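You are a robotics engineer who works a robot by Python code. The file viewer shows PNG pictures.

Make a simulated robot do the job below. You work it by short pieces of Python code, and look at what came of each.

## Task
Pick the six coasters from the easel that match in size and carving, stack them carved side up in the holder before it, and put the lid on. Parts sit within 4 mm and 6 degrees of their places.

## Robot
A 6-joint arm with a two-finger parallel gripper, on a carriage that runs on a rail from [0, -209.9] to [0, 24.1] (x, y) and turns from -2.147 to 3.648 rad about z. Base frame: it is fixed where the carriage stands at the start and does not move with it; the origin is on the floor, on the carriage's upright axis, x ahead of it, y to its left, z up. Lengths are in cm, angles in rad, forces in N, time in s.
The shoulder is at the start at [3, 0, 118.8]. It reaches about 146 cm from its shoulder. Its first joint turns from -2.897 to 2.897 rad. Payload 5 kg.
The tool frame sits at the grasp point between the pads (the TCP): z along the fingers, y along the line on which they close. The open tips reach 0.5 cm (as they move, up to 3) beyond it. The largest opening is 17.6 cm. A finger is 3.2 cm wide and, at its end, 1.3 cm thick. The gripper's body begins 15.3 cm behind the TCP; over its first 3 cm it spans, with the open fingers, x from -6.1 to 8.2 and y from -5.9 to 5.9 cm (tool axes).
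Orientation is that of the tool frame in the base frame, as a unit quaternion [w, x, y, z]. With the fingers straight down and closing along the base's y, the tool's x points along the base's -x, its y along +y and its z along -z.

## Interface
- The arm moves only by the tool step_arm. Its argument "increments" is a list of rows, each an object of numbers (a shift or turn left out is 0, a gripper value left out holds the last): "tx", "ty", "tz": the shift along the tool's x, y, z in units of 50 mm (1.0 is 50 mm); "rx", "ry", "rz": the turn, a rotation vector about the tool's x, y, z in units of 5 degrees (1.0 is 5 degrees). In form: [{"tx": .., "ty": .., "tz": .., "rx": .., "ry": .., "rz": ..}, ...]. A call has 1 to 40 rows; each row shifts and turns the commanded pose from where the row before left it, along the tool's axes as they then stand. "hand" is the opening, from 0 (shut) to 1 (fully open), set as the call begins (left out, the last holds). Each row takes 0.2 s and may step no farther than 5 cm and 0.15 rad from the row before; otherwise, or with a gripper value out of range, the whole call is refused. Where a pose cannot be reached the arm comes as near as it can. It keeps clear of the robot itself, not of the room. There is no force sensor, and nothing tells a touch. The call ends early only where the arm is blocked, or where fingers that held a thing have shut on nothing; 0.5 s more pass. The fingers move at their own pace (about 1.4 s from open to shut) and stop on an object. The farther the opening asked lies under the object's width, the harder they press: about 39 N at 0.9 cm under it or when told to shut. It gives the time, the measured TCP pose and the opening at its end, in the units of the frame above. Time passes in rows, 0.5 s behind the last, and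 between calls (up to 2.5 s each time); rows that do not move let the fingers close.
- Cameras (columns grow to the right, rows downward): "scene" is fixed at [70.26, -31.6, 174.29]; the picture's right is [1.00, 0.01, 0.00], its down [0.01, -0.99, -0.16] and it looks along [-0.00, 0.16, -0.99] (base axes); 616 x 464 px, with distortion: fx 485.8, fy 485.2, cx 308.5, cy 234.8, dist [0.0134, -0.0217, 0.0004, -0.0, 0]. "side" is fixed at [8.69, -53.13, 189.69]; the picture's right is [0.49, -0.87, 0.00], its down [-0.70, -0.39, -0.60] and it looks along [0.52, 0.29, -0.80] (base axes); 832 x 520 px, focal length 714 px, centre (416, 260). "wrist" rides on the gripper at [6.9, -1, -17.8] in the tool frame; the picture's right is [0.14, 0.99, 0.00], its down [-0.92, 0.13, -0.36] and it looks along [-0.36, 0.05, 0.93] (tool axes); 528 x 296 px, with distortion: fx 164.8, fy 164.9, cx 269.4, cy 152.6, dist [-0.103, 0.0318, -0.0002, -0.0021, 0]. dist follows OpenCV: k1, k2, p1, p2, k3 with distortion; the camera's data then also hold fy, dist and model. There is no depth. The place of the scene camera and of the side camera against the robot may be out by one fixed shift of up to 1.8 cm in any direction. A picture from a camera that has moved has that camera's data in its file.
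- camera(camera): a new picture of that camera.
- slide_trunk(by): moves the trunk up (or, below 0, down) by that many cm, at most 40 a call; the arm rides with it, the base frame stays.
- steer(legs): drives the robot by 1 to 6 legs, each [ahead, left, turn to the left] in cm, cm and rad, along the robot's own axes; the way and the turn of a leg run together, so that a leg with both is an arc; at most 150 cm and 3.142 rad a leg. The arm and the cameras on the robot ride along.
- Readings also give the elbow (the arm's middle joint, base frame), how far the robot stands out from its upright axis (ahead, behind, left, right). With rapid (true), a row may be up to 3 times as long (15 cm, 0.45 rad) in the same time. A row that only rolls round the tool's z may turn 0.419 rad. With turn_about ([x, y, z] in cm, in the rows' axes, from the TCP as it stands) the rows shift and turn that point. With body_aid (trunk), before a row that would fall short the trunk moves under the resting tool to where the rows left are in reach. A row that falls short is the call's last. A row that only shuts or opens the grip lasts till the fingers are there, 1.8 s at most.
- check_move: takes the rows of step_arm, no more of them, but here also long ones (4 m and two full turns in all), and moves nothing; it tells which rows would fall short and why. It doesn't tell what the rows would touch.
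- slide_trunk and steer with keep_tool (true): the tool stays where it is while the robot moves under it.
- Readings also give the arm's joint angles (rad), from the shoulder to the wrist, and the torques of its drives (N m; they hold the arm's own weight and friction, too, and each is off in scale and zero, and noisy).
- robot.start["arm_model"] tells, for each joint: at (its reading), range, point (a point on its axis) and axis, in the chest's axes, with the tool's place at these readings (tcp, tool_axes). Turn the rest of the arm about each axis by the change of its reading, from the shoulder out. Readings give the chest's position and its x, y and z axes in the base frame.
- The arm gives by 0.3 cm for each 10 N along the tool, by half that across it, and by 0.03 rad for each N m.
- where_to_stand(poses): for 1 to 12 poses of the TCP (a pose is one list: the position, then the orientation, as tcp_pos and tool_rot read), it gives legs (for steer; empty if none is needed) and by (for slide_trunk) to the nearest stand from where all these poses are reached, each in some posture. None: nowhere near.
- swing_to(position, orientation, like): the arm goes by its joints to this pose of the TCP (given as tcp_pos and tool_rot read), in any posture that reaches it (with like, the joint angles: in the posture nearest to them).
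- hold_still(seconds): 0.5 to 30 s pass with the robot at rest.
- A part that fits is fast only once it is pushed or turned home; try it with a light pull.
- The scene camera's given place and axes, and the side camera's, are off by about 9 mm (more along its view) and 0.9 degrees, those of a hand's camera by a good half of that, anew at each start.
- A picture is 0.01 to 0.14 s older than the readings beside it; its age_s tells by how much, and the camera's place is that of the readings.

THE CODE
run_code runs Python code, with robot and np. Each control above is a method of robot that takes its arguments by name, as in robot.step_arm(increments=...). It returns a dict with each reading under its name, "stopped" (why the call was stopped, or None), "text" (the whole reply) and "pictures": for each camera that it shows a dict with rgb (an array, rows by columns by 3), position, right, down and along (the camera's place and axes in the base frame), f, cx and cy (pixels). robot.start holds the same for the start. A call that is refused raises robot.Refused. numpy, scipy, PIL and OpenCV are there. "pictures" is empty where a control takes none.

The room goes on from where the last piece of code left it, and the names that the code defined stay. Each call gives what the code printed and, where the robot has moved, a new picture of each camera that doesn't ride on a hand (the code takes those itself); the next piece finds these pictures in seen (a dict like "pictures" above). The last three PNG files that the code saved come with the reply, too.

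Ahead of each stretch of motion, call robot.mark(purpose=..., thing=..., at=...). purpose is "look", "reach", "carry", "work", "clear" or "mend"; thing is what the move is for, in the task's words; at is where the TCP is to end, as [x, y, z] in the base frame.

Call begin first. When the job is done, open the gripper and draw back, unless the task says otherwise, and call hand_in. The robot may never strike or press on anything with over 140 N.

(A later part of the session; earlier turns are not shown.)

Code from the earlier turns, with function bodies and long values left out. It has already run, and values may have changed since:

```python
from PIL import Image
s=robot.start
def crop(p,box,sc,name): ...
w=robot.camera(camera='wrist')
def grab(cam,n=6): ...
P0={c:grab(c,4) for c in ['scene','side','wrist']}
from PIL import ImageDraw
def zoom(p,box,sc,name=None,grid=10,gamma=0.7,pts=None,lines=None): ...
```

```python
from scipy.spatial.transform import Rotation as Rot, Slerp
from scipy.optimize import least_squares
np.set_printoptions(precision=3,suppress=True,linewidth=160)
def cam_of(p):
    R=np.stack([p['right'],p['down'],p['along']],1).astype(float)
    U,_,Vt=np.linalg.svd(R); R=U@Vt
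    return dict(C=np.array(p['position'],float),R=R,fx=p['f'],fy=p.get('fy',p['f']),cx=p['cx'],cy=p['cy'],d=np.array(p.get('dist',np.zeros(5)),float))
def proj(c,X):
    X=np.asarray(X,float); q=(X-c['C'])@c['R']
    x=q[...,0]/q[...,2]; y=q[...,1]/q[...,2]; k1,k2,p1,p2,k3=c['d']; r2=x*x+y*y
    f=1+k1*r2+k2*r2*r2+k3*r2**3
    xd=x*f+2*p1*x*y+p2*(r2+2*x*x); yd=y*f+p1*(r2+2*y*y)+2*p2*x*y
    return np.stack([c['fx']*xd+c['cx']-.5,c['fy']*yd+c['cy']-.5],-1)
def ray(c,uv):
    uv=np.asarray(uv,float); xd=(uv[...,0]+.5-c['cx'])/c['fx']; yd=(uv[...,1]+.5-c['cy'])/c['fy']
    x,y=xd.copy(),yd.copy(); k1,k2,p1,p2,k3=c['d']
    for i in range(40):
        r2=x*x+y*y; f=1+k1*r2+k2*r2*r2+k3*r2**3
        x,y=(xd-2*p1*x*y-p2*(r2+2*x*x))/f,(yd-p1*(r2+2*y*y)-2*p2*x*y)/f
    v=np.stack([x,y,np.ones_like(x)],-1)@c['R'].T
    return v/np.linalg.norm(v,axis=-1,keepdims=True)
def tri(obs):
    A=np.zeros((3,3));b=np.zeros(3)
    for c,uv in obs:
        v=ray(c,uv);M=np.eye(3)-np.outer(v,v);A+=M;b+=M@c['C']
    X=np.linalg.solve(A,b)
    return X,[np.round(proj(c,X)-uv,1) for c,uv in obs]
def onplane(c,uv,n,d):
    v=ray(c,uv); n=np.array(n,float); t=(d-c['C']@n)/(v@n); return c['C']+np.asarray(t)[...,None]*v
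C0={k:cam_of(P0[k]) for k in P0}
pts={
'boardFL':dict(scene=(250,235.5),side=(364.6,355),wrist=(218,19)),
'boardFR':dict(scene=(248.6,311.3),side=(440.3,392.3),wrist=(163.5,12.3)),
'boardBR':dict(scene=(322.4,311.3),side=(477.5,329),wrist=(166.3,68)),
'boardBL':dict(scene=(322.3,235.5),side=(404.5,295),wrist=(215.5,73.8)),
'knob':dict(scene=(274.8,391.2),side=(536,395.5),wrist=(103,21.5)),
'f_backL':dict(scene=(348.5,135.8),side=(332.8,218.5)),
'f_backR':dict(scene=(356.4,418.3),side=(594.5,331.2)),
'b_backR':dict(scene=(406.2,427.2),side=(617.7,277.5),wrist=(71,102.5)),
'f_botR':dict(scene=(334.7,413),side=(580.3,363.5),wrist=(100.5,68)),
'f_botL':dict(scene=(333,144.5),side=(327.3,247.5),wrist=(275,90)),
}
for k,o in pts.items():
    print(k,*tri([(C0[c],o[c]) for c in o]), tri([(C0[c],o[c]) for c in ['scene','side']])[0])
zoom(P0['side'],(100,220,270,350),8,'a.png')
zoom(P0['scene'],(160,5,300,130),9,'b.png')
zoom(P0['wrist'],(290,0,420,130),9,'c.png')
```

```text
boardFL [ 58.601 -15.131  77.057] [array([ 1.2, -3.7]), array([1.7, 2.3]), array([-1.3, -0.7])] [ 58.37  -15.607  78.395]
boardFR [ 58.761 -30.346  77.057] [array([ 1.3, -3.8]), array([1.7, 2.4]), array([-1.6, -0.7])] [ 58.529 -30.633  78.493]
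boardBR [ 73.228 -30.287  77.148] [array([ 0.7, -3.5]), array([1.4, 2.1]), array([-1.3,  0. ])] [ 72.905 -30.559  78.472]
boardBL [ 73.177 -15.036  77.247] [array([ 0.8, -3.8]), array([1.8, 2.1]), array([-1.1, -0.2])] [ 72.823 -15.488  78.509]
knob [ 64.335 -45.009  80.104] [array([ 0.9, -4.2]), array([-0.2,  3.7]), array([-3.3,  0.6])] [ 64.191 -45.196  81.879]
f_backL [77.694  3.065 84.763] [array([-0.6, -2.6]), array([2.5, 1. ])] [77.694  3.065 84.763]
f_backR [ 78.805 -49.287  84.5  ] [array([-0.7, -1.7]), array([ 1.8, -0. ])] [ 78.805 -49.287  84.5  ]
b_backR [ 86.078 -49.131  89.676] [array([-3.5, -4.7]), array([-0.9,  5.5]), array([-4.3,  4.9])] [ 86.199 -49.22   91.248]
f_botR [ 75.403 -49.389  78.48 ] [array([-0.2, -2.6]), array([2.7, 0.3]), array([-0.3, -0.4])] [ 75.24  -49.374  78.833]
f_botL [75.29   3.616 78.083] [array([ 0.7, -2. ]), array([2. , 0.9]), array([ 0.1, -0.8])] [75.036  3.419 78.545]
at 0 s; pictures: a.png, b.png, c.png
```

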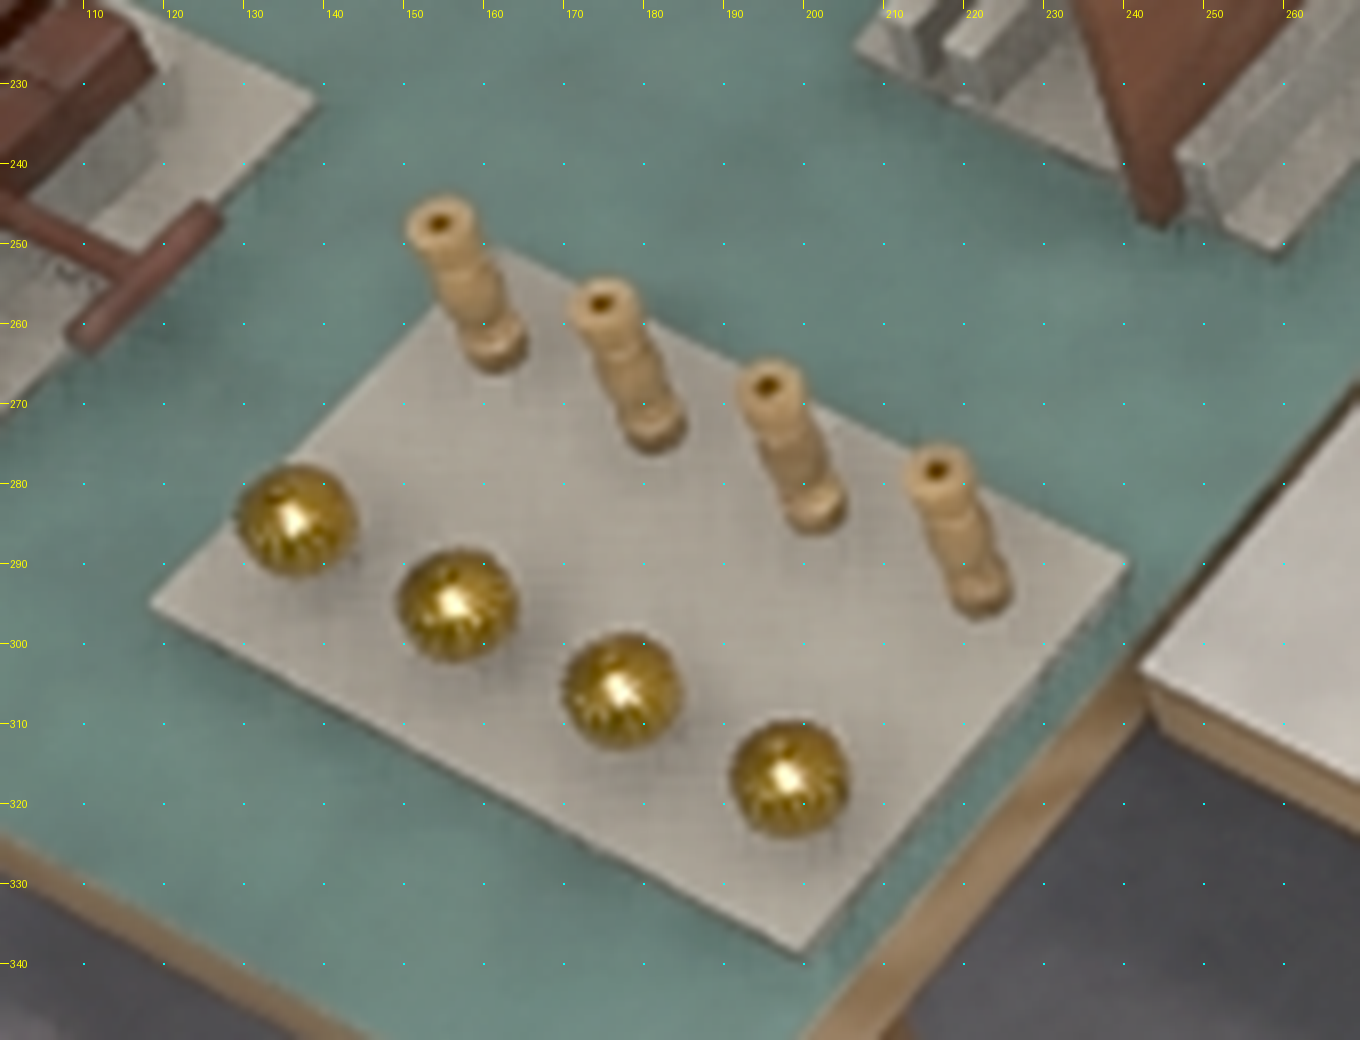

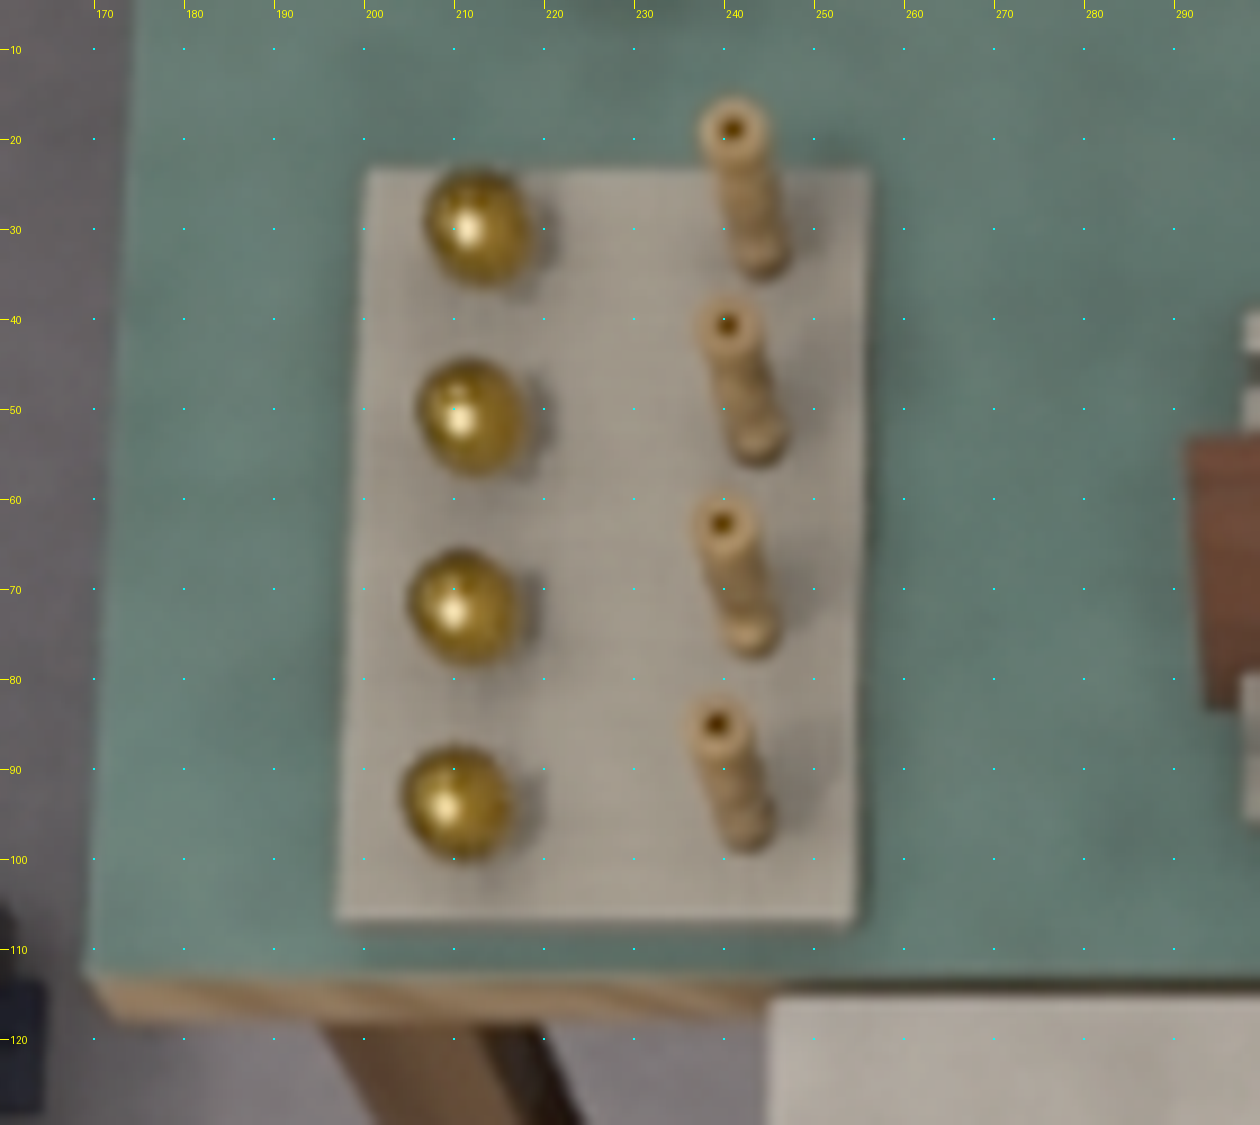

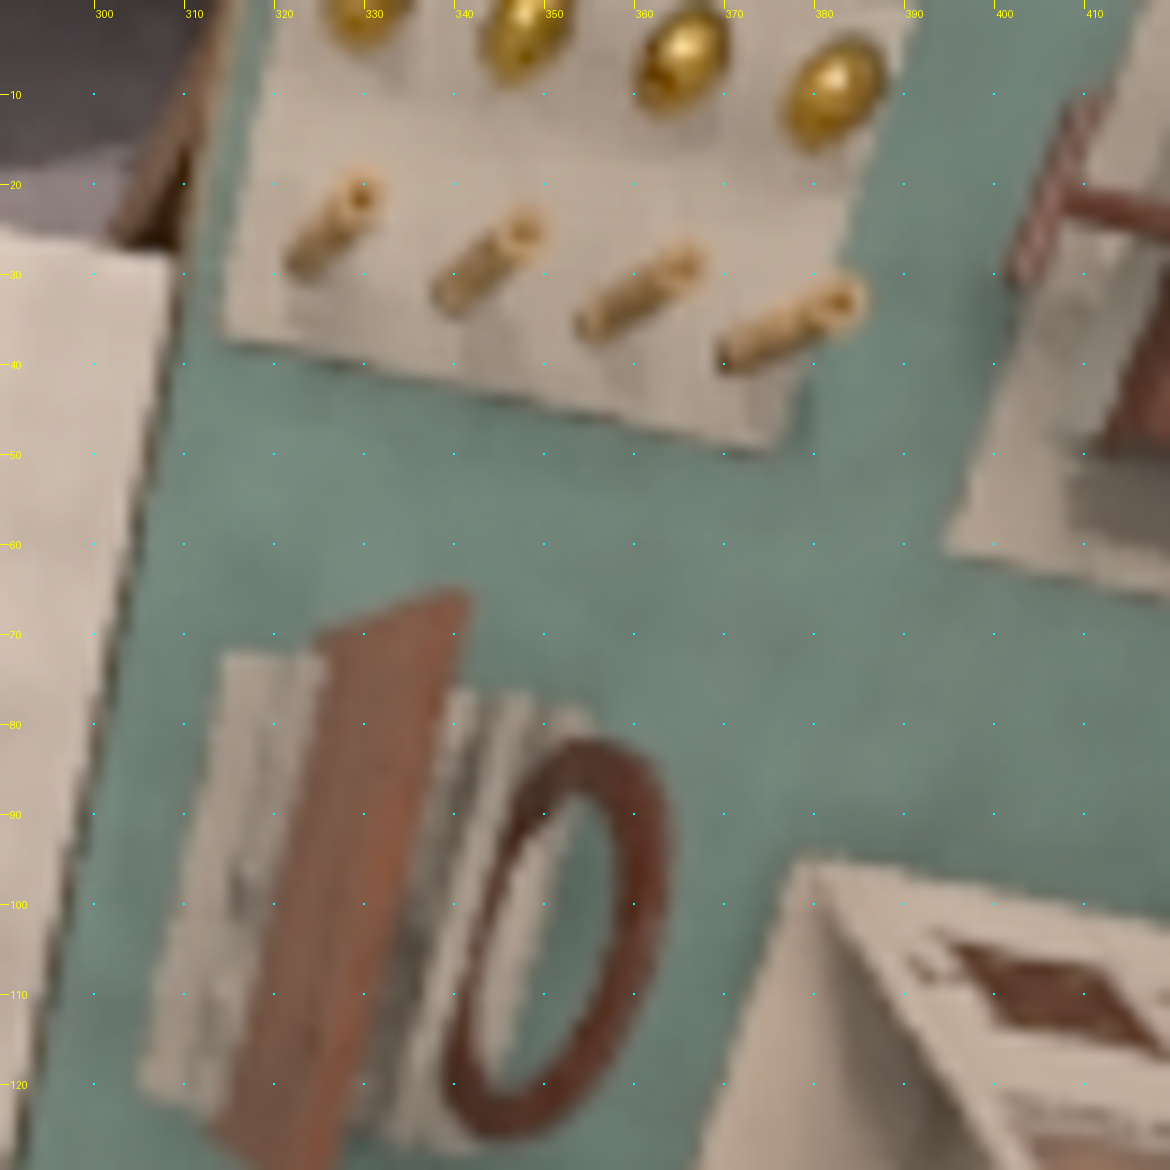

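```python
zoom(P0['wrist'],(90,110,220,230),9,'a.png')
zoom(P0['wrist'],(325,135,455,255),9,'b.png')
zoom(P0['side'],(490,300,660,490),7,'c.png')
```

```text
at 0 s; pictures: a.png, b.png, c.png
```

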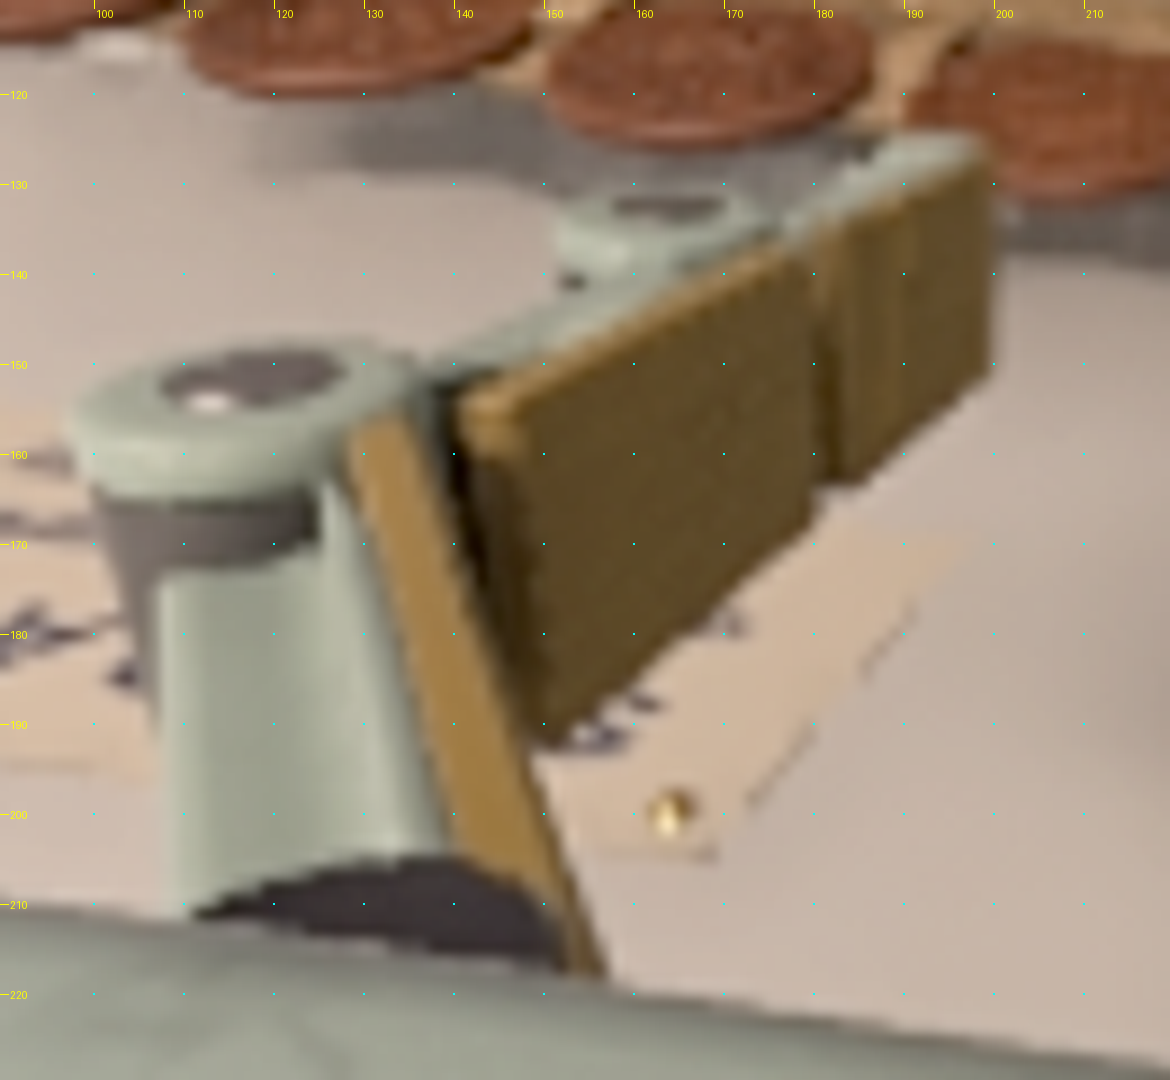

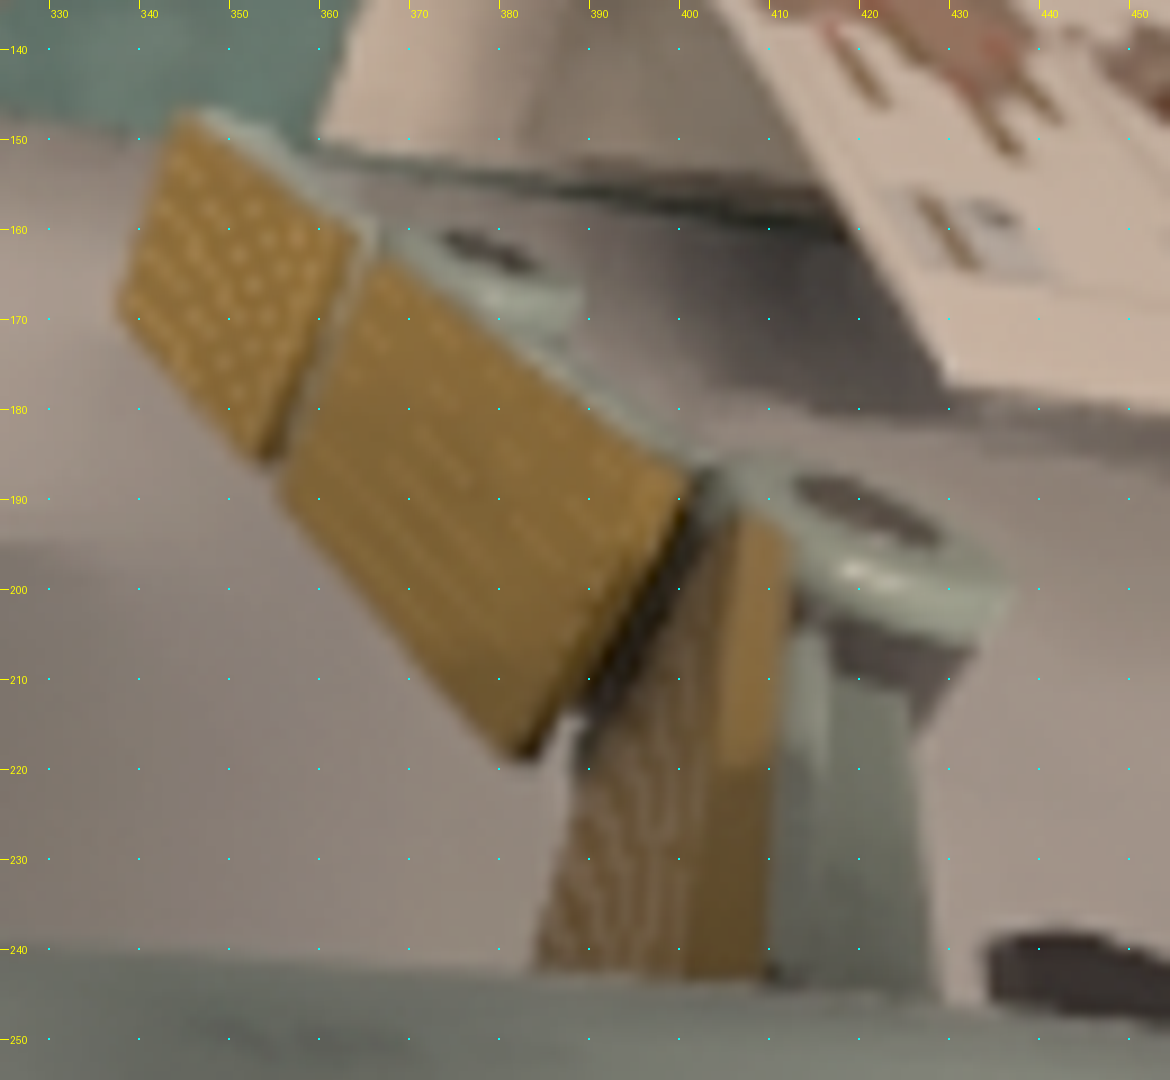

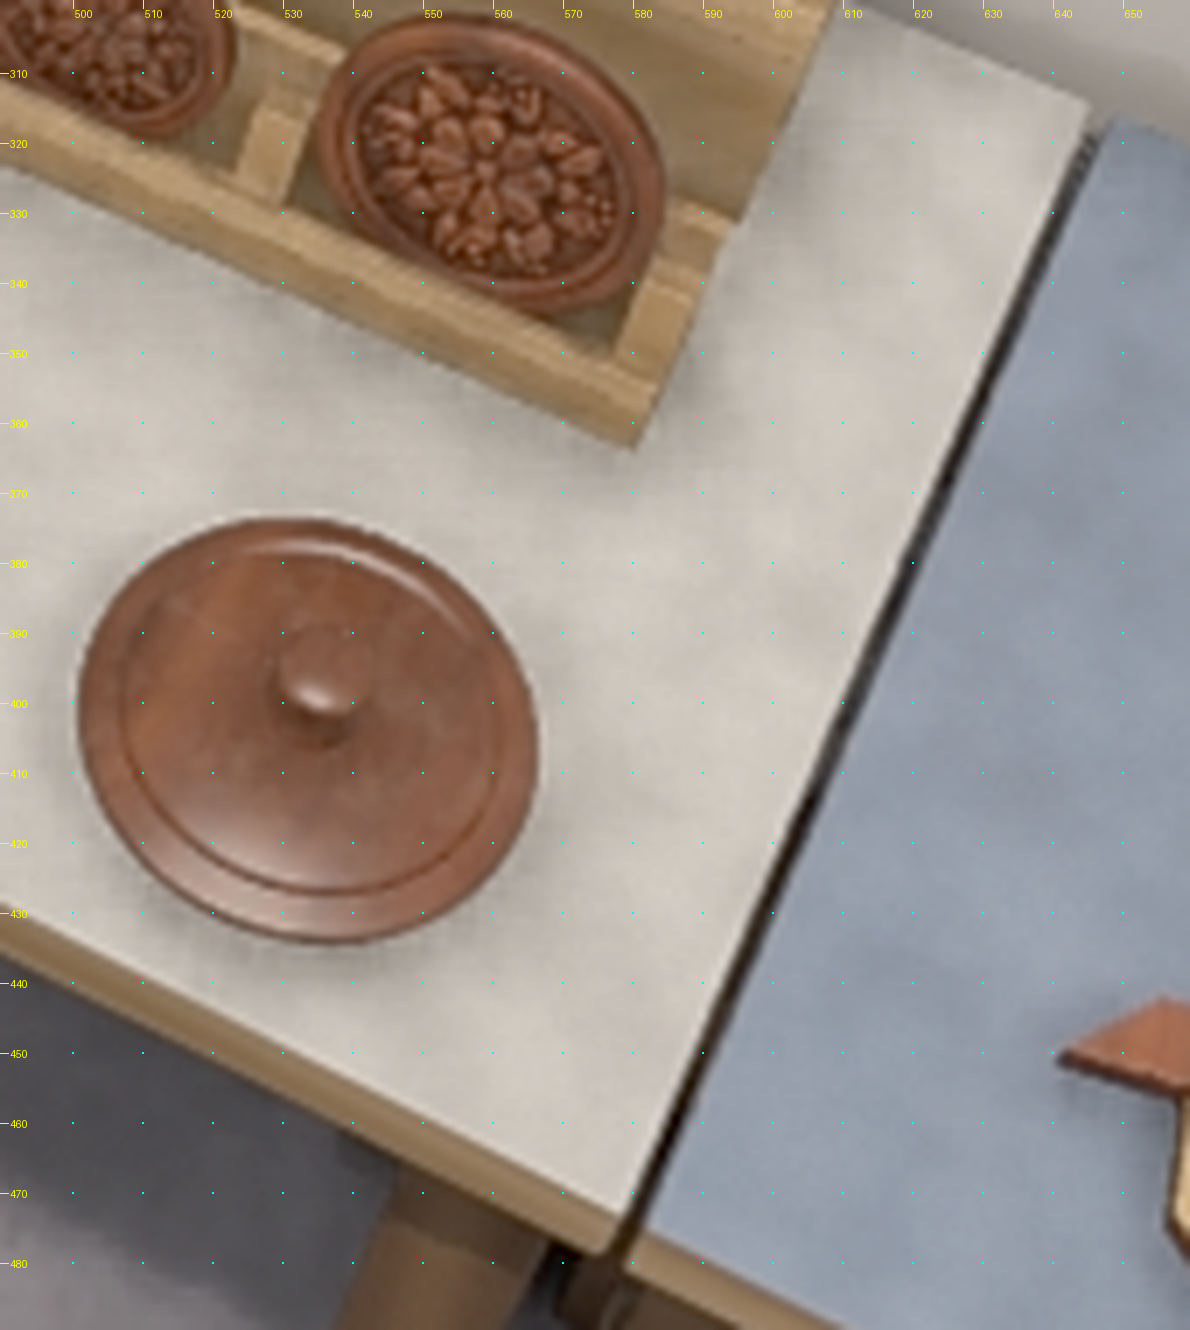

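```python
def q2R(q): return Rot.from_quat([q[1],q[2],q[3],q[0]]).as_matrix()
def R2q(R):
    q=Rot.from_matrix(R).as_quat(); return [float(q[3]),float(q[0]),float(q[1]),float(q[2])]
p_t0=np.array(s['tcp_pos']);R_t0=q2R(s['tool_rot'])
print('wrist in tool',(C0['wrist']['C']-p_t0)@R_t0,(R_t0.T@C0['wrist']['R']).T)
print(w.keys(), w['text'])
ims=[zoom(P0['scene'],(462,155,488,181),12),zoom(P0['scene'],(470,325,496,351),12),zoom(P0['side'],(430,73,456,99),12),zoom(P0['side'],(557,117,583,143),12)]
def mont(ims,name,nc=4):
    W=max(i.width for i in ims);H=max(i.height for i in ims);nr=(len(ims)+nc-1)//nc
    M=Image.new('RGB',(W*min(nc,len(ims)),H*nr))
    for k,i in enumerate(ims): M.paste(i,((k%nc)*W,(k//nc)*H))
    M.save(name)
mont(ims,'a.png')
```

```text
wrist in tool [  6.885  -1.005 -17.632] [[ 0.138  0.99  -0.003]
 [-0.924  0.128 -0.361]
 [-0.357  0.053  0.932]]
dict_keys(['stopped', 'text', 'taken', 'pictures']) taken
at 0 s; pictures: a.png
```

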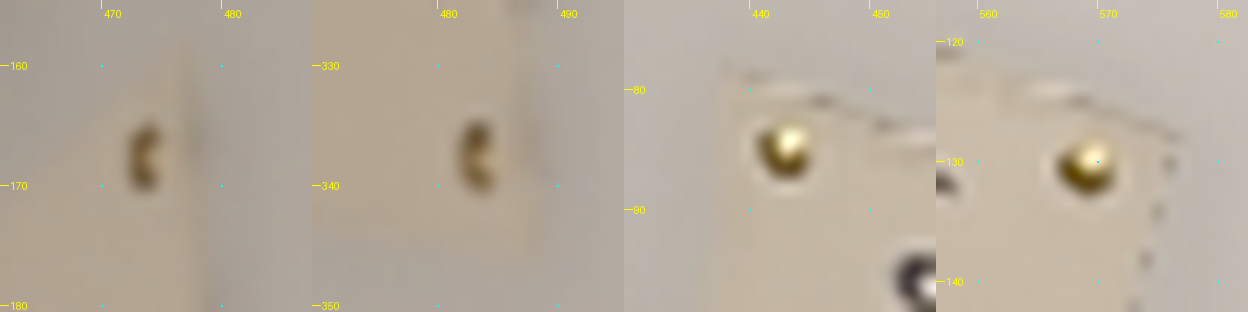

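```python
pts={
'boardFL':dict(scene=(250,235.5),side=(364.6,355),wrist=(218,19)),
'boardFR':dict(scene=(248.6,311.3),side=(440.3,392.3),wrist=(163.5,12.3)),
'boardBR':dict(scene=(322.4,311.3),side=(477.5,329),wrist=(166.3,68)),
'boardBL':dict(scene=(322.3,235.5),side=(404.5,295),wrist=(215.5,73.8)),
'knob':dict(scene=(274.8,391.2),side=(535.7,395.5),wrist=(103,21.5)),
'f_botR':dict(scene=(334.7,413),side=(580.3,363.5),wrist=(100.5,68)),
'f_botL':dict(scene=(333,144.5),side=(327.3,247.5),wrist=(275,90)),
'sp1':dict(scene=(241,18.9),side=(154.4,247.4),wrist=(383,33)),
'sp2':dict(scene=(240.4,40.6),side=(174.6,257.4),wrist=(365.5,29)),
'sp3':dict(scene=(239.8,62.7),side=(195.4,267.8),wrist=(347.8,25.5)),
'sp4':dict(scene=(239.1,85),side=(216.6,278.2),wrist=(329.7,21.6)),
'pl_FR':dict(scene=(196.7,106.9),side=(199.5,339.2)),
'pl_BR':dict(scene=(254.6,106.9),side=(240.7,289.8),wrist=(314,37)),
'pl_FL':dict(scene=(200.3,23.3),side=(118,294.8)),
'tFL':dict(scene=(245,115.2),side=(242,303),wrist=(308.5,28.2)),
'tFR':dict(scene=(236.5,449.8),side=(578.6,473.6)),
'tBR':dict(scene=(419.3,450.5),side=(645.5,314.5)),
'tBL':dict(side=(340,185.3),wrist=(288,141.7)),
'pin1':dict(scene=(474,167.7),side=(442.9,85.1),wrist=(164.2,199.8)),
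'pin2':dict(scene=(483.6,337.7),side=(569,130.5)),
}
gobs=[('side','u',1,(263.3,26.2)),('side','l',1,(269,53.6)),('side','t+',1,(282,79.3)),('side','t-',1,(293.6,68.3)),('side','u',-1,(383.7,70)),('side','l',-1,(384.3,96.8)),
('wrist','u',-1,(117.5,151.7)),('wrist','l',-1,(164,132.7)),('wrist','t+',-1,(199,127.5)),('wrist','t-',-1,(199.7,151.5)),
('wrist','u',1,(421,191)),('wrist','l',1,(379,162.5)),('wrist','t+',1,(344,147)),('wrist','t-',1,(337.3,169.5)),
('scene','u',-1,(394.7,111)),('scene','l',-1,(387.6,126))]
def adj(c,x):
    d=dict(c); d['C']=c['C']+x[:3]; d['R']=Rot.from_rotvec(x[3:6]).as_matrix()@c['R']; return d
names=list(pts); X0=np.array([tri([(C0[c],o[c]) for c in o])[0] for o in pts.values()])
def gpt(g,kind,sg,wd=17.61):
    a,b,zu,zl,wv,zt=g
    return {'u':[a,sg*(wd/2+b),zu],'l':[a,sg*(wd/2+b),zl],'t+':[wv,sg*wd/2,zt],'t-':[-wv,sg*wd/2,zt]}[kind]
def unpack(x):
    cs={k:adj(C0[k],x[6*i:6*i+6]) for i,k in enumerate(['scene','side','wrist'])}
    return cs,x[18:24],dict(zip(names,x[27:].reshape(-1,3)))
def res(x):
    cs,g,X=unpack(x);r=[]
    for k,o in pts.items():
        for c,uv in o.items(): r+=list((proj(cs[c],X[k])-uv)/.4)
    for c,kind,sg,uv in gobs: r+=list((proj(cs[c],p_t0+R_t0@gpt(g,kind,sg))-uv)/(1.0 if c=='wrist' else .5))
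    sh=x[24:27]
    r+=list((x[0:3]-sh)/.6)+list(x[3:6]/.01)+list((x[6:9]-sh)/.6)+list(x[9:12]/.01)+list(x[12:15]/.35)+list(x[15:18]/.006)+list(sh/.8)
    r+=[(g[5]-.5)/.1]
    for grp in [['boardFL','boardFR','boardBR','boardBL'],['tFL','tFR','tBR','tBL'],['sp1','sp2','sp3','sp4'],['pl_FR','pl_BR','pl_FL']]:
        z=np.array([X[k][2] for k in grp]); r+=list((z-z.mean())/.03)
    r+=[(X['pin1'][2]-X['pin2'][2])/.03]
    return np.array(r)
x0=np.r_[np.zeros(18),1.7,1.2,-7,-3,1.4,.5,0,0,0,X0.ravel()]
so=least_squares(res,x0,loss='soft_l1')
C1,g,X=unpack(so.x)
cov=np.linalg.inv(so.jac.T@so.jac); sd=np.sqrt(np.diag(cov))
print(so.x[:18].reshape(3,6),g,so.x[24:27],so.cost)
for i,k in enumerate(names): print(k,X[k],sd[27+3*i:30+3*i],[np.round(proj(C1[c],X[k])-uv,1) for c,uv in pts[k].items()])
for c,kind,sg,uv in gobs: print(c,kind,sg,proj(C1[c],p_t0+R_t0@gpt(g,kind,sg))-uv)
```

```text
[[ 0.763  0.842 -0.766 -0.001  0.003 -0.008]
 [ 0.304  1.38  -2.107 -0.006 -0.01  -0.008]
 [ 0.157 -0.39   0.624 -0.003  0.001  0.006]] [ 1.725  1.805 -8.886 -3.881  1.576  0.515] [ 0.407  0.888 -0.961] 38.403873915741585
boardFL [ 59.176 -15.35   78.235] [0.222 0.195 0.497] [array([-0.1, -0. ]), array([-0.1, -0. ]), array([-0.3,  0.3])]
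boardFR [ 59.261 -30.228  78.239] [0.24  0.314 0.497] [array([ 0.2, -0.1]), array([0.2, 0.1]), array([ 0.3, -0.3])]
boardBR [ 73.515 -30.248  78.235] [0.196 0.314 0.497] [array([-0.,  0.]), array([-0., -0.]), array([-0.1,  0. ])]
boardBL [ 73.541 -15.29   78.235] [0.178 0.196 0.497] [array([-0.1, -0.4]), array([0.1, 0.1]), array([-0.4,  0.3])]
knob [ 64.738 -44.636  81.437] [0.238 0.444 0.499] [array([ 0.2, -0. ]), array([-0.5,  0.3]), array([-1.6,  0.4])]
f_botR [ 75.644 -48.93   78.85 ] [0.241 0.488 0.558] [array([-0.3,  0. ]), array([ 0.6, -0.4]), array([ 4.4, -0.4])]
f_botL [75.774  3.129 78.567] [0.178 0.155 0.542] [array([-0.3,  1.4]), array([-0.2, -0.2]), array([0.1, 0.5])]
sp1 [57.18  28.169 83.672] [0.22  0.3   0.432] [array([-0.1, -0.2]), array([0.1, 0. ]), array([-0.1,  0.1])]
sp2 [57.172 23.398 83.674] [0.217 0.257 0.432] [array([-0.1, -0.1]), array([0.1, 0.1]), array([0.1, 0.2])]
sp3 [57.192 18.631 83.67 ] [0.214 0.217 0.432] [array([ 0.1, -0.1]), array([ 0.1, -0. ]), array([ 0.1, -0.2])]
sp4 [57.192 13.879 83.672] [0.213 0.18  0.431] [array([0.2, 0. ]), array([-0. ,  0.1]), array([ 0.1, -0.2])]
pl_FR [47.681 11.558 78.505] [0.294 0.201 0.496] [array([-0. ,  0.3]), array([-0.2, -0.1])]
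pl_BR [59.679 11.641 78.504] [0.206 0.18  0.496] [array([ 0.1, -0.1]), array([-0. , -0.1]), array([-0.3, -0.2])]
pl_FL [47.804 30.515 78.509] [0.302 0.347 0.497] [array([ 0.2, -0.1]), array([-0. ,  0.2])]
tFL [57.652  9.927 78.018] [0.219 0.183 0.509] [array([0. , 0.3]), array([-0., -0.]), array([0.3, 0.1])]
tFR [ 57.476 -55.621  78.016] [0.295 0.547 0.51 ] [array([-0. ,  0.1]), array([-0.1, -0. ])]
tBR [ 91.335 -55.669  78.017] [0.313 0.557 0.51 ] [array([-0. , -0.1]), array([0.1, 0. ])]
tBL [91.219  9.999 78.015] [0.276 0.197 0.51 ] [array([ 0.1, -0.2]), array([ 0.1, -0.3])]
pin1 [ 92.588 -11.814 111.966] [0.191 0.144 0.199] [array([0. , 0.1]), array([-0.1, -0.1]), array([-0., -0.])]
pin2 [ 92.571 -33.657 111.968] [0.213 0.342 0.201] [array([0.1, 0.2]), array([-0.3,  0.1])]
side u 1 [0.244 0.2  ]
side l 1 [-0.316  0.042]
side t+ 1 [ 0.547 -0.284]
side t- 1 [ 0.023 -0.073]
side u -1 [-0.115 -0.111]
side l -1 [0.23 0.24]
wrist u -1 [0.086 0.477]
wrist l -1 [-1.382  0.013]
wrist t+ -1 [ 0.83  -1.037]
wrist t- -1 [ 0.185 -0.139]
wrist u 1 [-0.446 -0.072]
wrist l 1 [ 0.499 -0.012]
wrist t+ 1 [ 0.478 -0.103]
wrist t- 1 [-0.13   0.045]
scene u -1 [-0.093 -1.664]
scene l -1 [0.045 0.342]
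at 0 s; pictures: none, as the robot has not moved
```

```python
from scipy.ndimage import map_coordinates, gaussian_filter
from scipy.spatial import ConvexHull
def frame(n):
    n=np.array(n,float);n/=np.linalg.norm(n); u=np.array([0,1.,0]); u=u-n*(u@n); u/=np.linalg.norm(u); return u,np.cross(n,u),n
TH=np.linspace(0,2*np.pi,121)
def circ(c,n,r,th=TH):
    u,v,n=frame(n); return np.array(c)+r*(np.cos(th)[:,None]*u+np.sin(th)[:,None]*v)
def disc(c,n,r,t,e=0.3):
    n=frame(n)[2]; out=[]
    for sg in (-1,1):
        for a in np.linspace(0,np.pi/2,4):
            out.append(circ(np.array(c)+sg*n*(t/2-e+e*np.sin(a)),n,r-e+e*np.cos(a)))
    return np.vstack(out)
def hull(uv):
    h=ConvexHull(uv); return uv[np.r_[h.vertices,h.vertices[0]]]
def samp(img,uv):
    return np.stack([map_coordinates(img[...,k].astype(float),[uv[...,1],uv[...,0]],order=3,mode='nearest') for k in range(3)],-1)
def edges(img,uv,n=48,rng=2.5,minc=25):
    # silhouette edge points near the hull of uv; returns points and outward normals
    H=hull(uv); L=np.r_[0,np.cumsum(np.linalg.norm(np.diff(H,axis=0),axis=1))]
    ss=np.linspace(0,L[-1],n,endpoint=False)
    f=lambda t:np.stack([np.interp(t%L[-1],L,H[:,k]) for k in (0,1)],-1)
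    P=f(ss);T=f(ss+1)-f(ss-1);T/=np.linalg.norm(T,axis=1)[:,None];N=np.stack([T[:,1],-T[:,0]],1)
    if ((P-P.mean(0))*N).sum()<0:N=-N
    o=np.arange(-rng,rng+.01,.1)
    S=samp(img,P[:,None]+o[None,:,None]*N[:,None])
    G=S[...,1]*1.0+S[...,2]*0.2-S[...,0]*0.3
    D=np.gradient(G,axis=1)*10
    i=D.argmax(1); ok=(D.max(1)>minc*.4)&(i>1)&(i<len(o)-2)
    return (P+o[i][:,None]*N)[ok],N[ok]
def sres(uv,P,N): return (uv@N.T).max(0)-(P*N).sum(1)
cen={'B1':((375,183.5),(389.5,154.5)),'B2':((423.5,204),(391,209)),'B3':((474,225),(392.5,267.5)),'B4':((526.5,247),(394,327.5)),'B5':((582,270),(396,390)),
'F1':((356,233),(344.5,165)),'F2':((403.5,254.5),(345,217)),'F3':((453,276.5),(346,271)),'F4':((504,303.5),(345.5,326.5)),'F5':((559,324),(347,384))}
cc={k:tri([(C1['side'],a),(C1['scene'],b)])[0] for k,(a,b) in cen.items()}
for k in cc: print(k,cc[k])
def nrm(t): return np.array([-np.cos(t),0,np.sin(t)])
fit={}
for k in cc:
    x=np.r_[cc[k]+[.3,0,0],0.25,3.7 if k=='F4' else 4.5,0.9]
    for it in range(4):
        E={c:edges(P0[c]['rgb'],proj(C1[c],disc(x[:3],nrm(x[3]),x[4],x[5])),rng=2.5 if it<2 else 1.5) for c in ['side','scene']}
        f=lambda x:np.r_[np.concatenate([sres(proj(C1[c],disc(x[:3],nrm(x[3]),x[4],x[5])),*E[c]) for c in E]),(x[5]-.9)*.5]
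        o=least_squares(f,x,loss='cauchy',f_scale=.3);x=o.x
    fit[k]=x;print(k,x,np.degrees(x[3]),np.median(abs(o.fun)),len(o.fun))
zoom(P0['side'],(320,150,630,370),5,'a.png',grid=0,lines=[hull(proj(C1['side'],disc(x[:3],nrm(x[3]),x[4],x[5]))) for x in fit.values()])
zoom(P0['scene'],(320,120,430,430),5,'b.png',grid=0,lines=[hull(proj(C1['scene'],disc(x[:3],nrm(x[3]),x[4],x[5]))) for x in fit.values()])
```

```text
B1 [85.192 -2.679 90.709]
B2 [ 85.239 -12.678  90.576]
B3 [ 85.179 -22.882  90.695]
B4 [ 85.133 -32.952  90.739]
B5 [ 85.185 -43.048  90.699]
F1 [77.682 -2.69  84.361]
F2 [ 77.667 -12.8    84.268]
F3 [ 77.724 -22.905  84.196]
F4 [ 77.595 -33.012  83.12 ]
F5 [ 77.683 -43.06   84.095]
B1 [85.574 -2.484 90.318  0.253  4.416  0.84 ] 14.49471611784461 0.14600313931590847 66
B2 [ 85.514 -12.665  90.39    0.261   4.414   0.771] 14.960292651007498 0.11373609907860782 63
B3 [ 85.512 -22.784  90.385   0.261   4.385   0.875] 14.938561823079292 0.12049885653115666 74
B4 [ 85.511 -32.93   90.392   0.252   4.398   0.892] 14.455036114541688 0.18277263494496765 73
B5 [ 85.499 -43.073  90.448   0.248   4.379   0.884] 14.193530643194569 0.1262773102898791 69
F1 [78.064 -2.54  83.899  0.255  4.36   0.936] 14.596275973263968 0.12365893755072932 68
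F2 [ 78.049 -12.659  83.874   0.259   4.403   0.821] 14.855188158090982 0.10973308416149052 56
F3 [ 77.763 -22.88   84.553   0.046   4.192   2.144] 2.6335810953671848 0.27227122689976113 67
F4 [ 77.78  -32.959  83.107   0.214   3.46    1.147] 12.249206209875613 0.1375612856364512 67
F5 [ 77.926 -43.076  84.044   0.202   4.342   1.272] 11.565783755688964 0.24015524588491388 70
at 0 s; pictures: a.png, b.png
```

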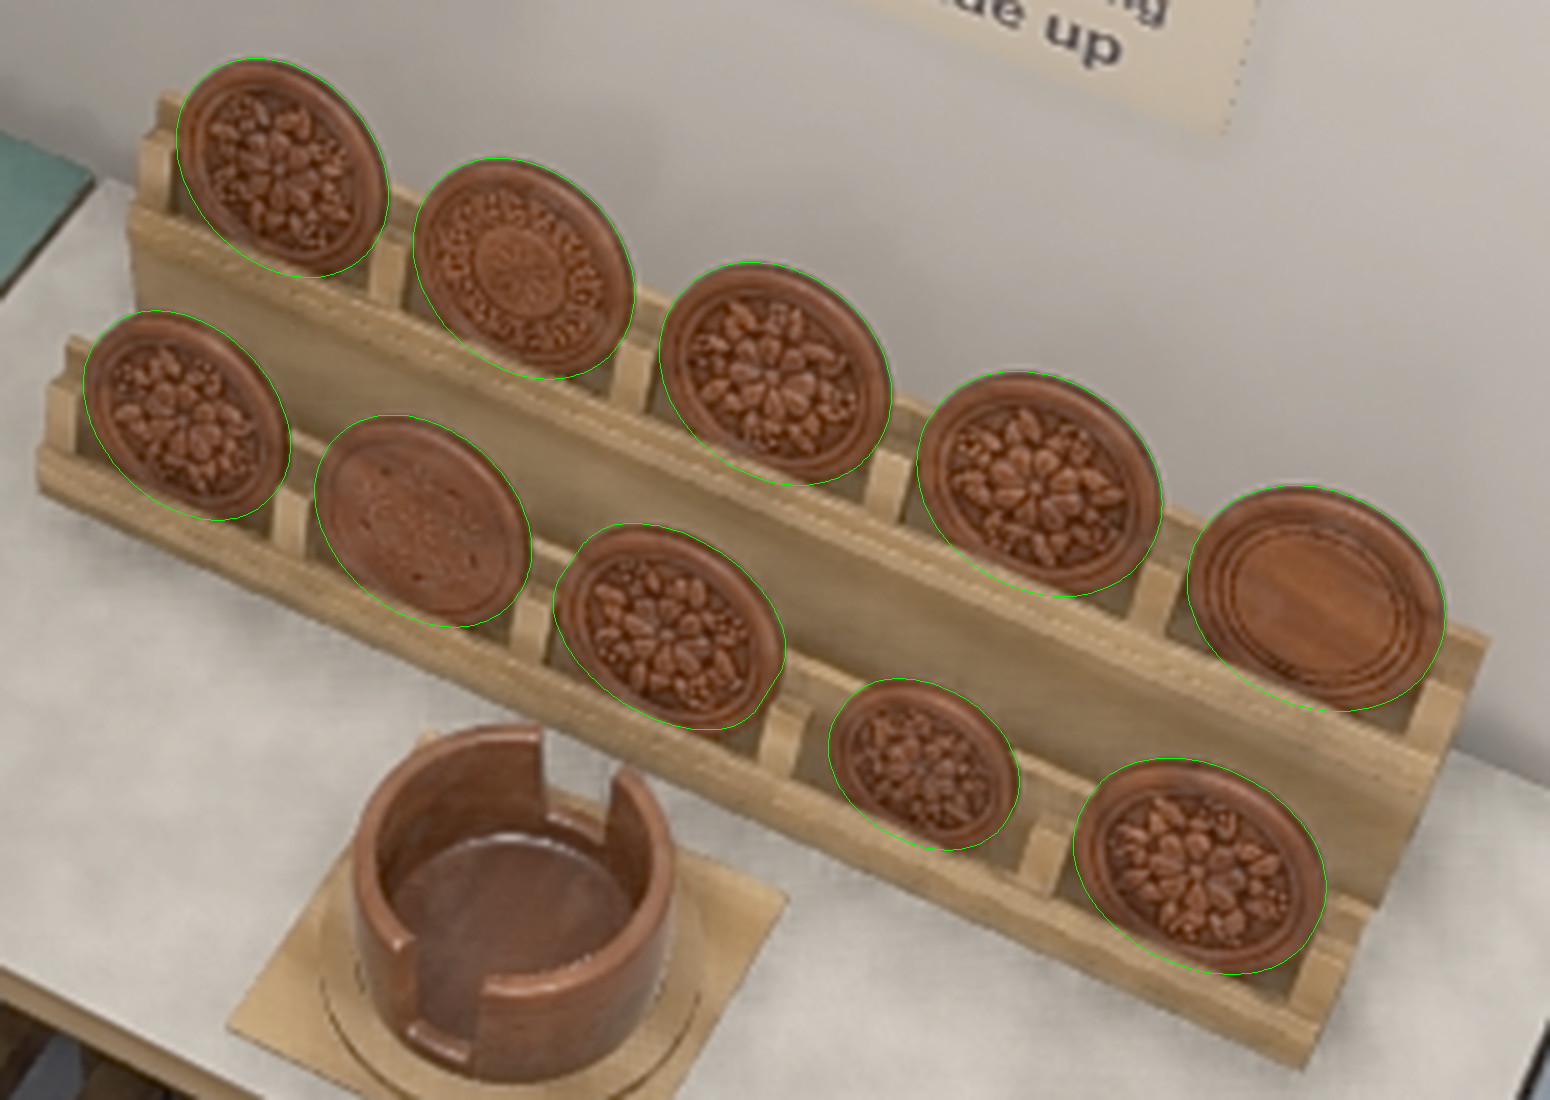

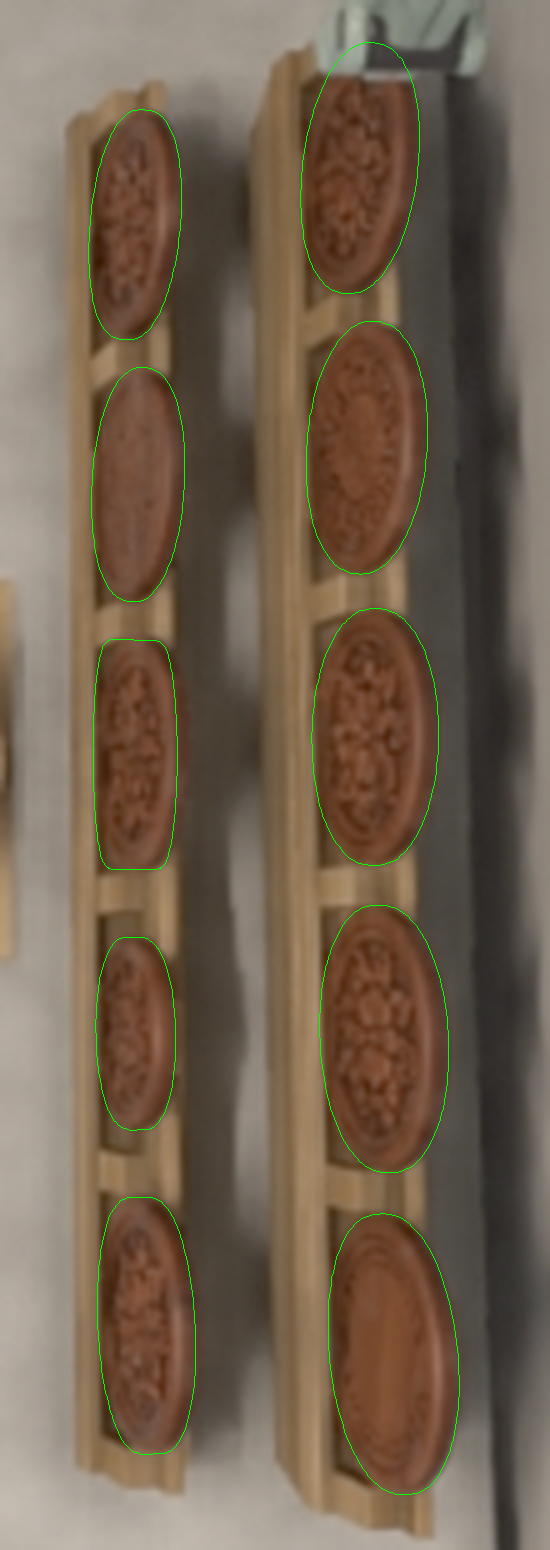

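```python
def px(box,sc,x,y): return np.array([box[0]+(x+.5)/sc-.5,box[1]+(y+.5)/sc-.5])
Z=[0,0,1.]
bs=(355,280);bc=(240,225)
outer={'side':[px(bs,9,*p) for p in [(640,132),(560,137),(480,157),(410,202),(352,275),(320,380),(850,240),(885,310),(900,380)]],
       'scene':[px(bc,10,*p) for p in [(440,160),(300,195),(200,290),(580,192),(690,300),(185,600),(270,700),(440,750),(600,705),(700,600)]]}
inner={'side':[px(bs,9,*p) for p in [(630,167),(540,177),(450,222),(385,295),(362,380),(382,460),(600,588),(700,575),(790,520),(845,445),(858,370),(835,290)]],
       'scene':[px(bc,10,*p) for p in [(440,200),(320,232),(235,315),(570,235),(660,325),(225,590),(310,675),(440,708),(570,677),(660,590)]]}
def rf(x):
    r=[]
    for c in outer:
        r+=list(np.linalg.norm(onplane(C1[c],np.array(outer[c]),Z,x[2])[:,:2]-x[:2],axis=1)-x[3])
        r+=list(np.linalg.norm(onplane(C1[c],np.array(inner[c]),Z,x[2])[:,:2]-x[:2],axis=1)-x[4])
    return r
o=least_squares(rf,[66,-23,84,5.5,4.6]);print('rim',o.x,np.std(o.fun));H=o.x
floor={'side':[px(bs,9,*p) for p in [(600,340),(520,353),(440,395),(700,355),(780,405)]],'scene':[px(bc,10,*p) for p in [(480,255),(560,278),(640,345),(677,470),(650,585),(235,470),(280,340),(360,272)]]}
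o=least_squares(lambda x:np.concatenate([np.linalg.norm(onplane(C1[c],np.array(floor[c]),Z,x[0])[:,:2]-H[:2],axis=1)-x[1] for c in floor]),[79,4.5]);print('floor',o.x,np.std(o.fun))
for nm,a,b in [('sill near',(475,705),(195,470)),('sill far',(722,310),(712,470)),('top near L',(405,528),(185,360)),('top near R',(562,604),(183,545)),('top far L',(655,150),(706,365)),('top far R',(803,222),(708,540))]:
    print(nm,*tri([(C1['side'],px(bs,9,*a)),(C1['scene'],px(bc,10,*b))]))
def oncyl(c,uv,cx,r,far=False):
    v=ray(c,uv);d=c['C'][:2]-cx;a=v[:2]@v[:2];b=2*d@v[:2];cq=d@d-r*r;D=np.sqrt(b*b-4*a*cq);return c['C']+v*(-b+(D if far else -D))/2/a
for nm,p,r,far in [('nearR top',(553,615),H[3],0),('nearR bot',(535,745),H[3],0),('nearL top in',(433,520),H[4],0),('nearL bot in',(437,668),H[4],0),('nearL top out',(395,540),H[3],0),('nearL bot out',(415,692),H[3],0),('farL top',(660,160),H[4],1),('farL bot',(668,300),H[4],1),('farR top',(787,230),H[4],1),('farR bot',(773,345),H[4],1),('foot',(620,781),H[3],0)]:
    print(nm,oncyl(C1['side'],px(bs,9,*p),H[:2],r,far))
# easel, right end plane
be=(470,210)
yR=-48.9
for nm,p in [('B backtop rear',(1186,543)),('B backtop front',(1176,563)),('B div top rear',(1155,603)),('B div top front',(1142,630)),('B div bot',(1105,720)),('B lip',(1095,740)),('F backtop rear',(1003,975)),('F backtop front',(990,997)),('F div top rear',(965,1040)),('F div top front',(950,1068)),('F div bot',(915,1155)),('F lip front',(905,1185)),('F bot',(886,1232))]:
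    X_=onplane(C1['side'],px(be,8,*p),[0,1,0],yR); c_=np.array([85.52,0,90.39]) if nm[0]=='B' else np.array([78.05,0,83.89])
    t=np.radians(15);print(nm,X_,'n',(X_-c_)@nrm(t),'up',(X_-c_)@[np.sin(t),0,np.cos(t)],proj(C1['scene'],X_))
# lid
x=np.array([64.7,-44.7,79,5.4])
for it in range(4):
    E={c:edges(P0[c]['rgb'],proj(C1[c],disc(x[:3],Z,x[3],.3,.15))) for c in ['side','scene']}
    o=least_squares(lambda x:np.concatenate([sres(proj(C1[c],disc(x[:3],Z,x[3],.3,.15)),*E[c]) for c in E]),x,loss='cauchy',f_scale=.3);x=o.x
print('lid',x,np.median(abs(o.fun)));LID=x
zoom(P0['side'],(355,280,490,400),9,'a.png',grid=0,lines=[proj(C1['side'],circ(H[:3],Z,H[3])),proj(C1['side'],circ(H[:3],Z,H[4]))])
zoom(P0['wrist'],(55,0,290,150),6,'b.png',grid=0,lines=[proj(C1['wrist'],circ(H[:3],Z,H[3])),proj(C1['wrist'],circ(H[:3],Z,H[4])),proj(C1['wrist'],circ(LID[:3],Z,LID[3]))]+[hull(proj(C1['wrist'],disc(x[:3],nrm(x[3]),x[4],x[5]))) for x in fit.values()])
```

```text
rim [ 66.336 -22.82   85.168   5.402   4.629] 0.041262060841793756
floor [79.564  4.354] 0.06604812860424021
sill near [ 61.325 -22.699  80.241] [array([0.1, 0. ]), array([-0., -0.])]
sill far [ 71.261 -22.731  80.543] [array([0., 0.]), array([-0., -0.])]
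top near L [ 61.601 -21.08   85.027] [array([0.1, 0. ]), array([-0. , -0.1])]
top near R [ 61.609 -24.422  85.029] [array([0.4, 0.1]), array([-0.1, -0.4])]
top far L [ 71.135 -21.196  85.22 ] [array([0.1, 0. ]), array([-0. , -0.1])]
top far R [ 71.171 -24.38   85.02 ] [array([0.1, 0. ]), array([-0. , -0.1])]
nearR top [ 61.169 -24.397  85.305]
nearR bot [ 61.091 -24.113  80.312]
nearL top in [ 61.907 -21.472  85.198]
nearL bot in [ 61.885 -21.546  79.8  ]
nearL top out [ 61.232 -21.049  85.127]
nearL bot out [ 61.094 -21.512  80.075]
farL top [ 70.763 -21.466  85.565]
farL bot [ 70.837 -21.737  80.733]
farR top [ 70.746 -24.227  85.202]
farR bot [ 70.788 -24.087  80.954]
foot [ 61.716 -25.62   79.247]
B backtop rear [ 85.365 -48.9    92.317] n 0.6484211490676757 up 1.8211935193590487 [400.061 430.008]
B backtop front [ 84.449 -48.9    92.734] n 1.6413389128757183 up 1.9872692055975922 [394.731 430.622]
B div top rear [ 82.192 -48.9    94.13 ] n 4.183019529972484 up 2.751487481459983 [381.699 432.733]
B div top front [ 81.245 -48.9    94.377] n 5.161585261741586 up 2.744576354036262 [375.793 433.109]
B div bot [ 80.961 -48.9    91.533] n 4.6990468887062 up -0.07612633372588022 [371.633 428.809]
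B lip [ 80.089 -48.9    91.949] n 5.649710674286065 up 0.10059804460686717 [366.482 429.411]
F backtop rear [ 81.478 -48.9    80.877] n -4.091339742832379 up -2.023270605347889 [367.085 415.142]
F backtop front [ 79.485 -48.9    82.848] n -1.6553377560116982 up -0.6349321982759742 [357.159 417.405]
F div top rear [ 75.998 -48.9    86.209] n 2.58190453794457 up 1.7092346818677533 [338.662 421.509]
F div top front [ 74.393 -48.9    87.477] n 4.46090457511651 up 2.5182434830137774 [329.571 423.142]
F div bot [ 74.314 -48.9    84.054] n 3.6515946196138214 up -0.8083144059805072 [328.324 418.814]
F lip front [ 75.184 -48.9    81.429] n 2.1308740335217973 up -3.11907436667019 [332.59  415.726]
F bot [ 75.109 -48.9    79.502] n 1.7045270363241591 up -4.99988225699079 [331.694 413.568]
lid [ 64.705 -44.713  78.875   5.48 ] 0.10433506494584321
at 0 s; pictures: a.png, b.png
```

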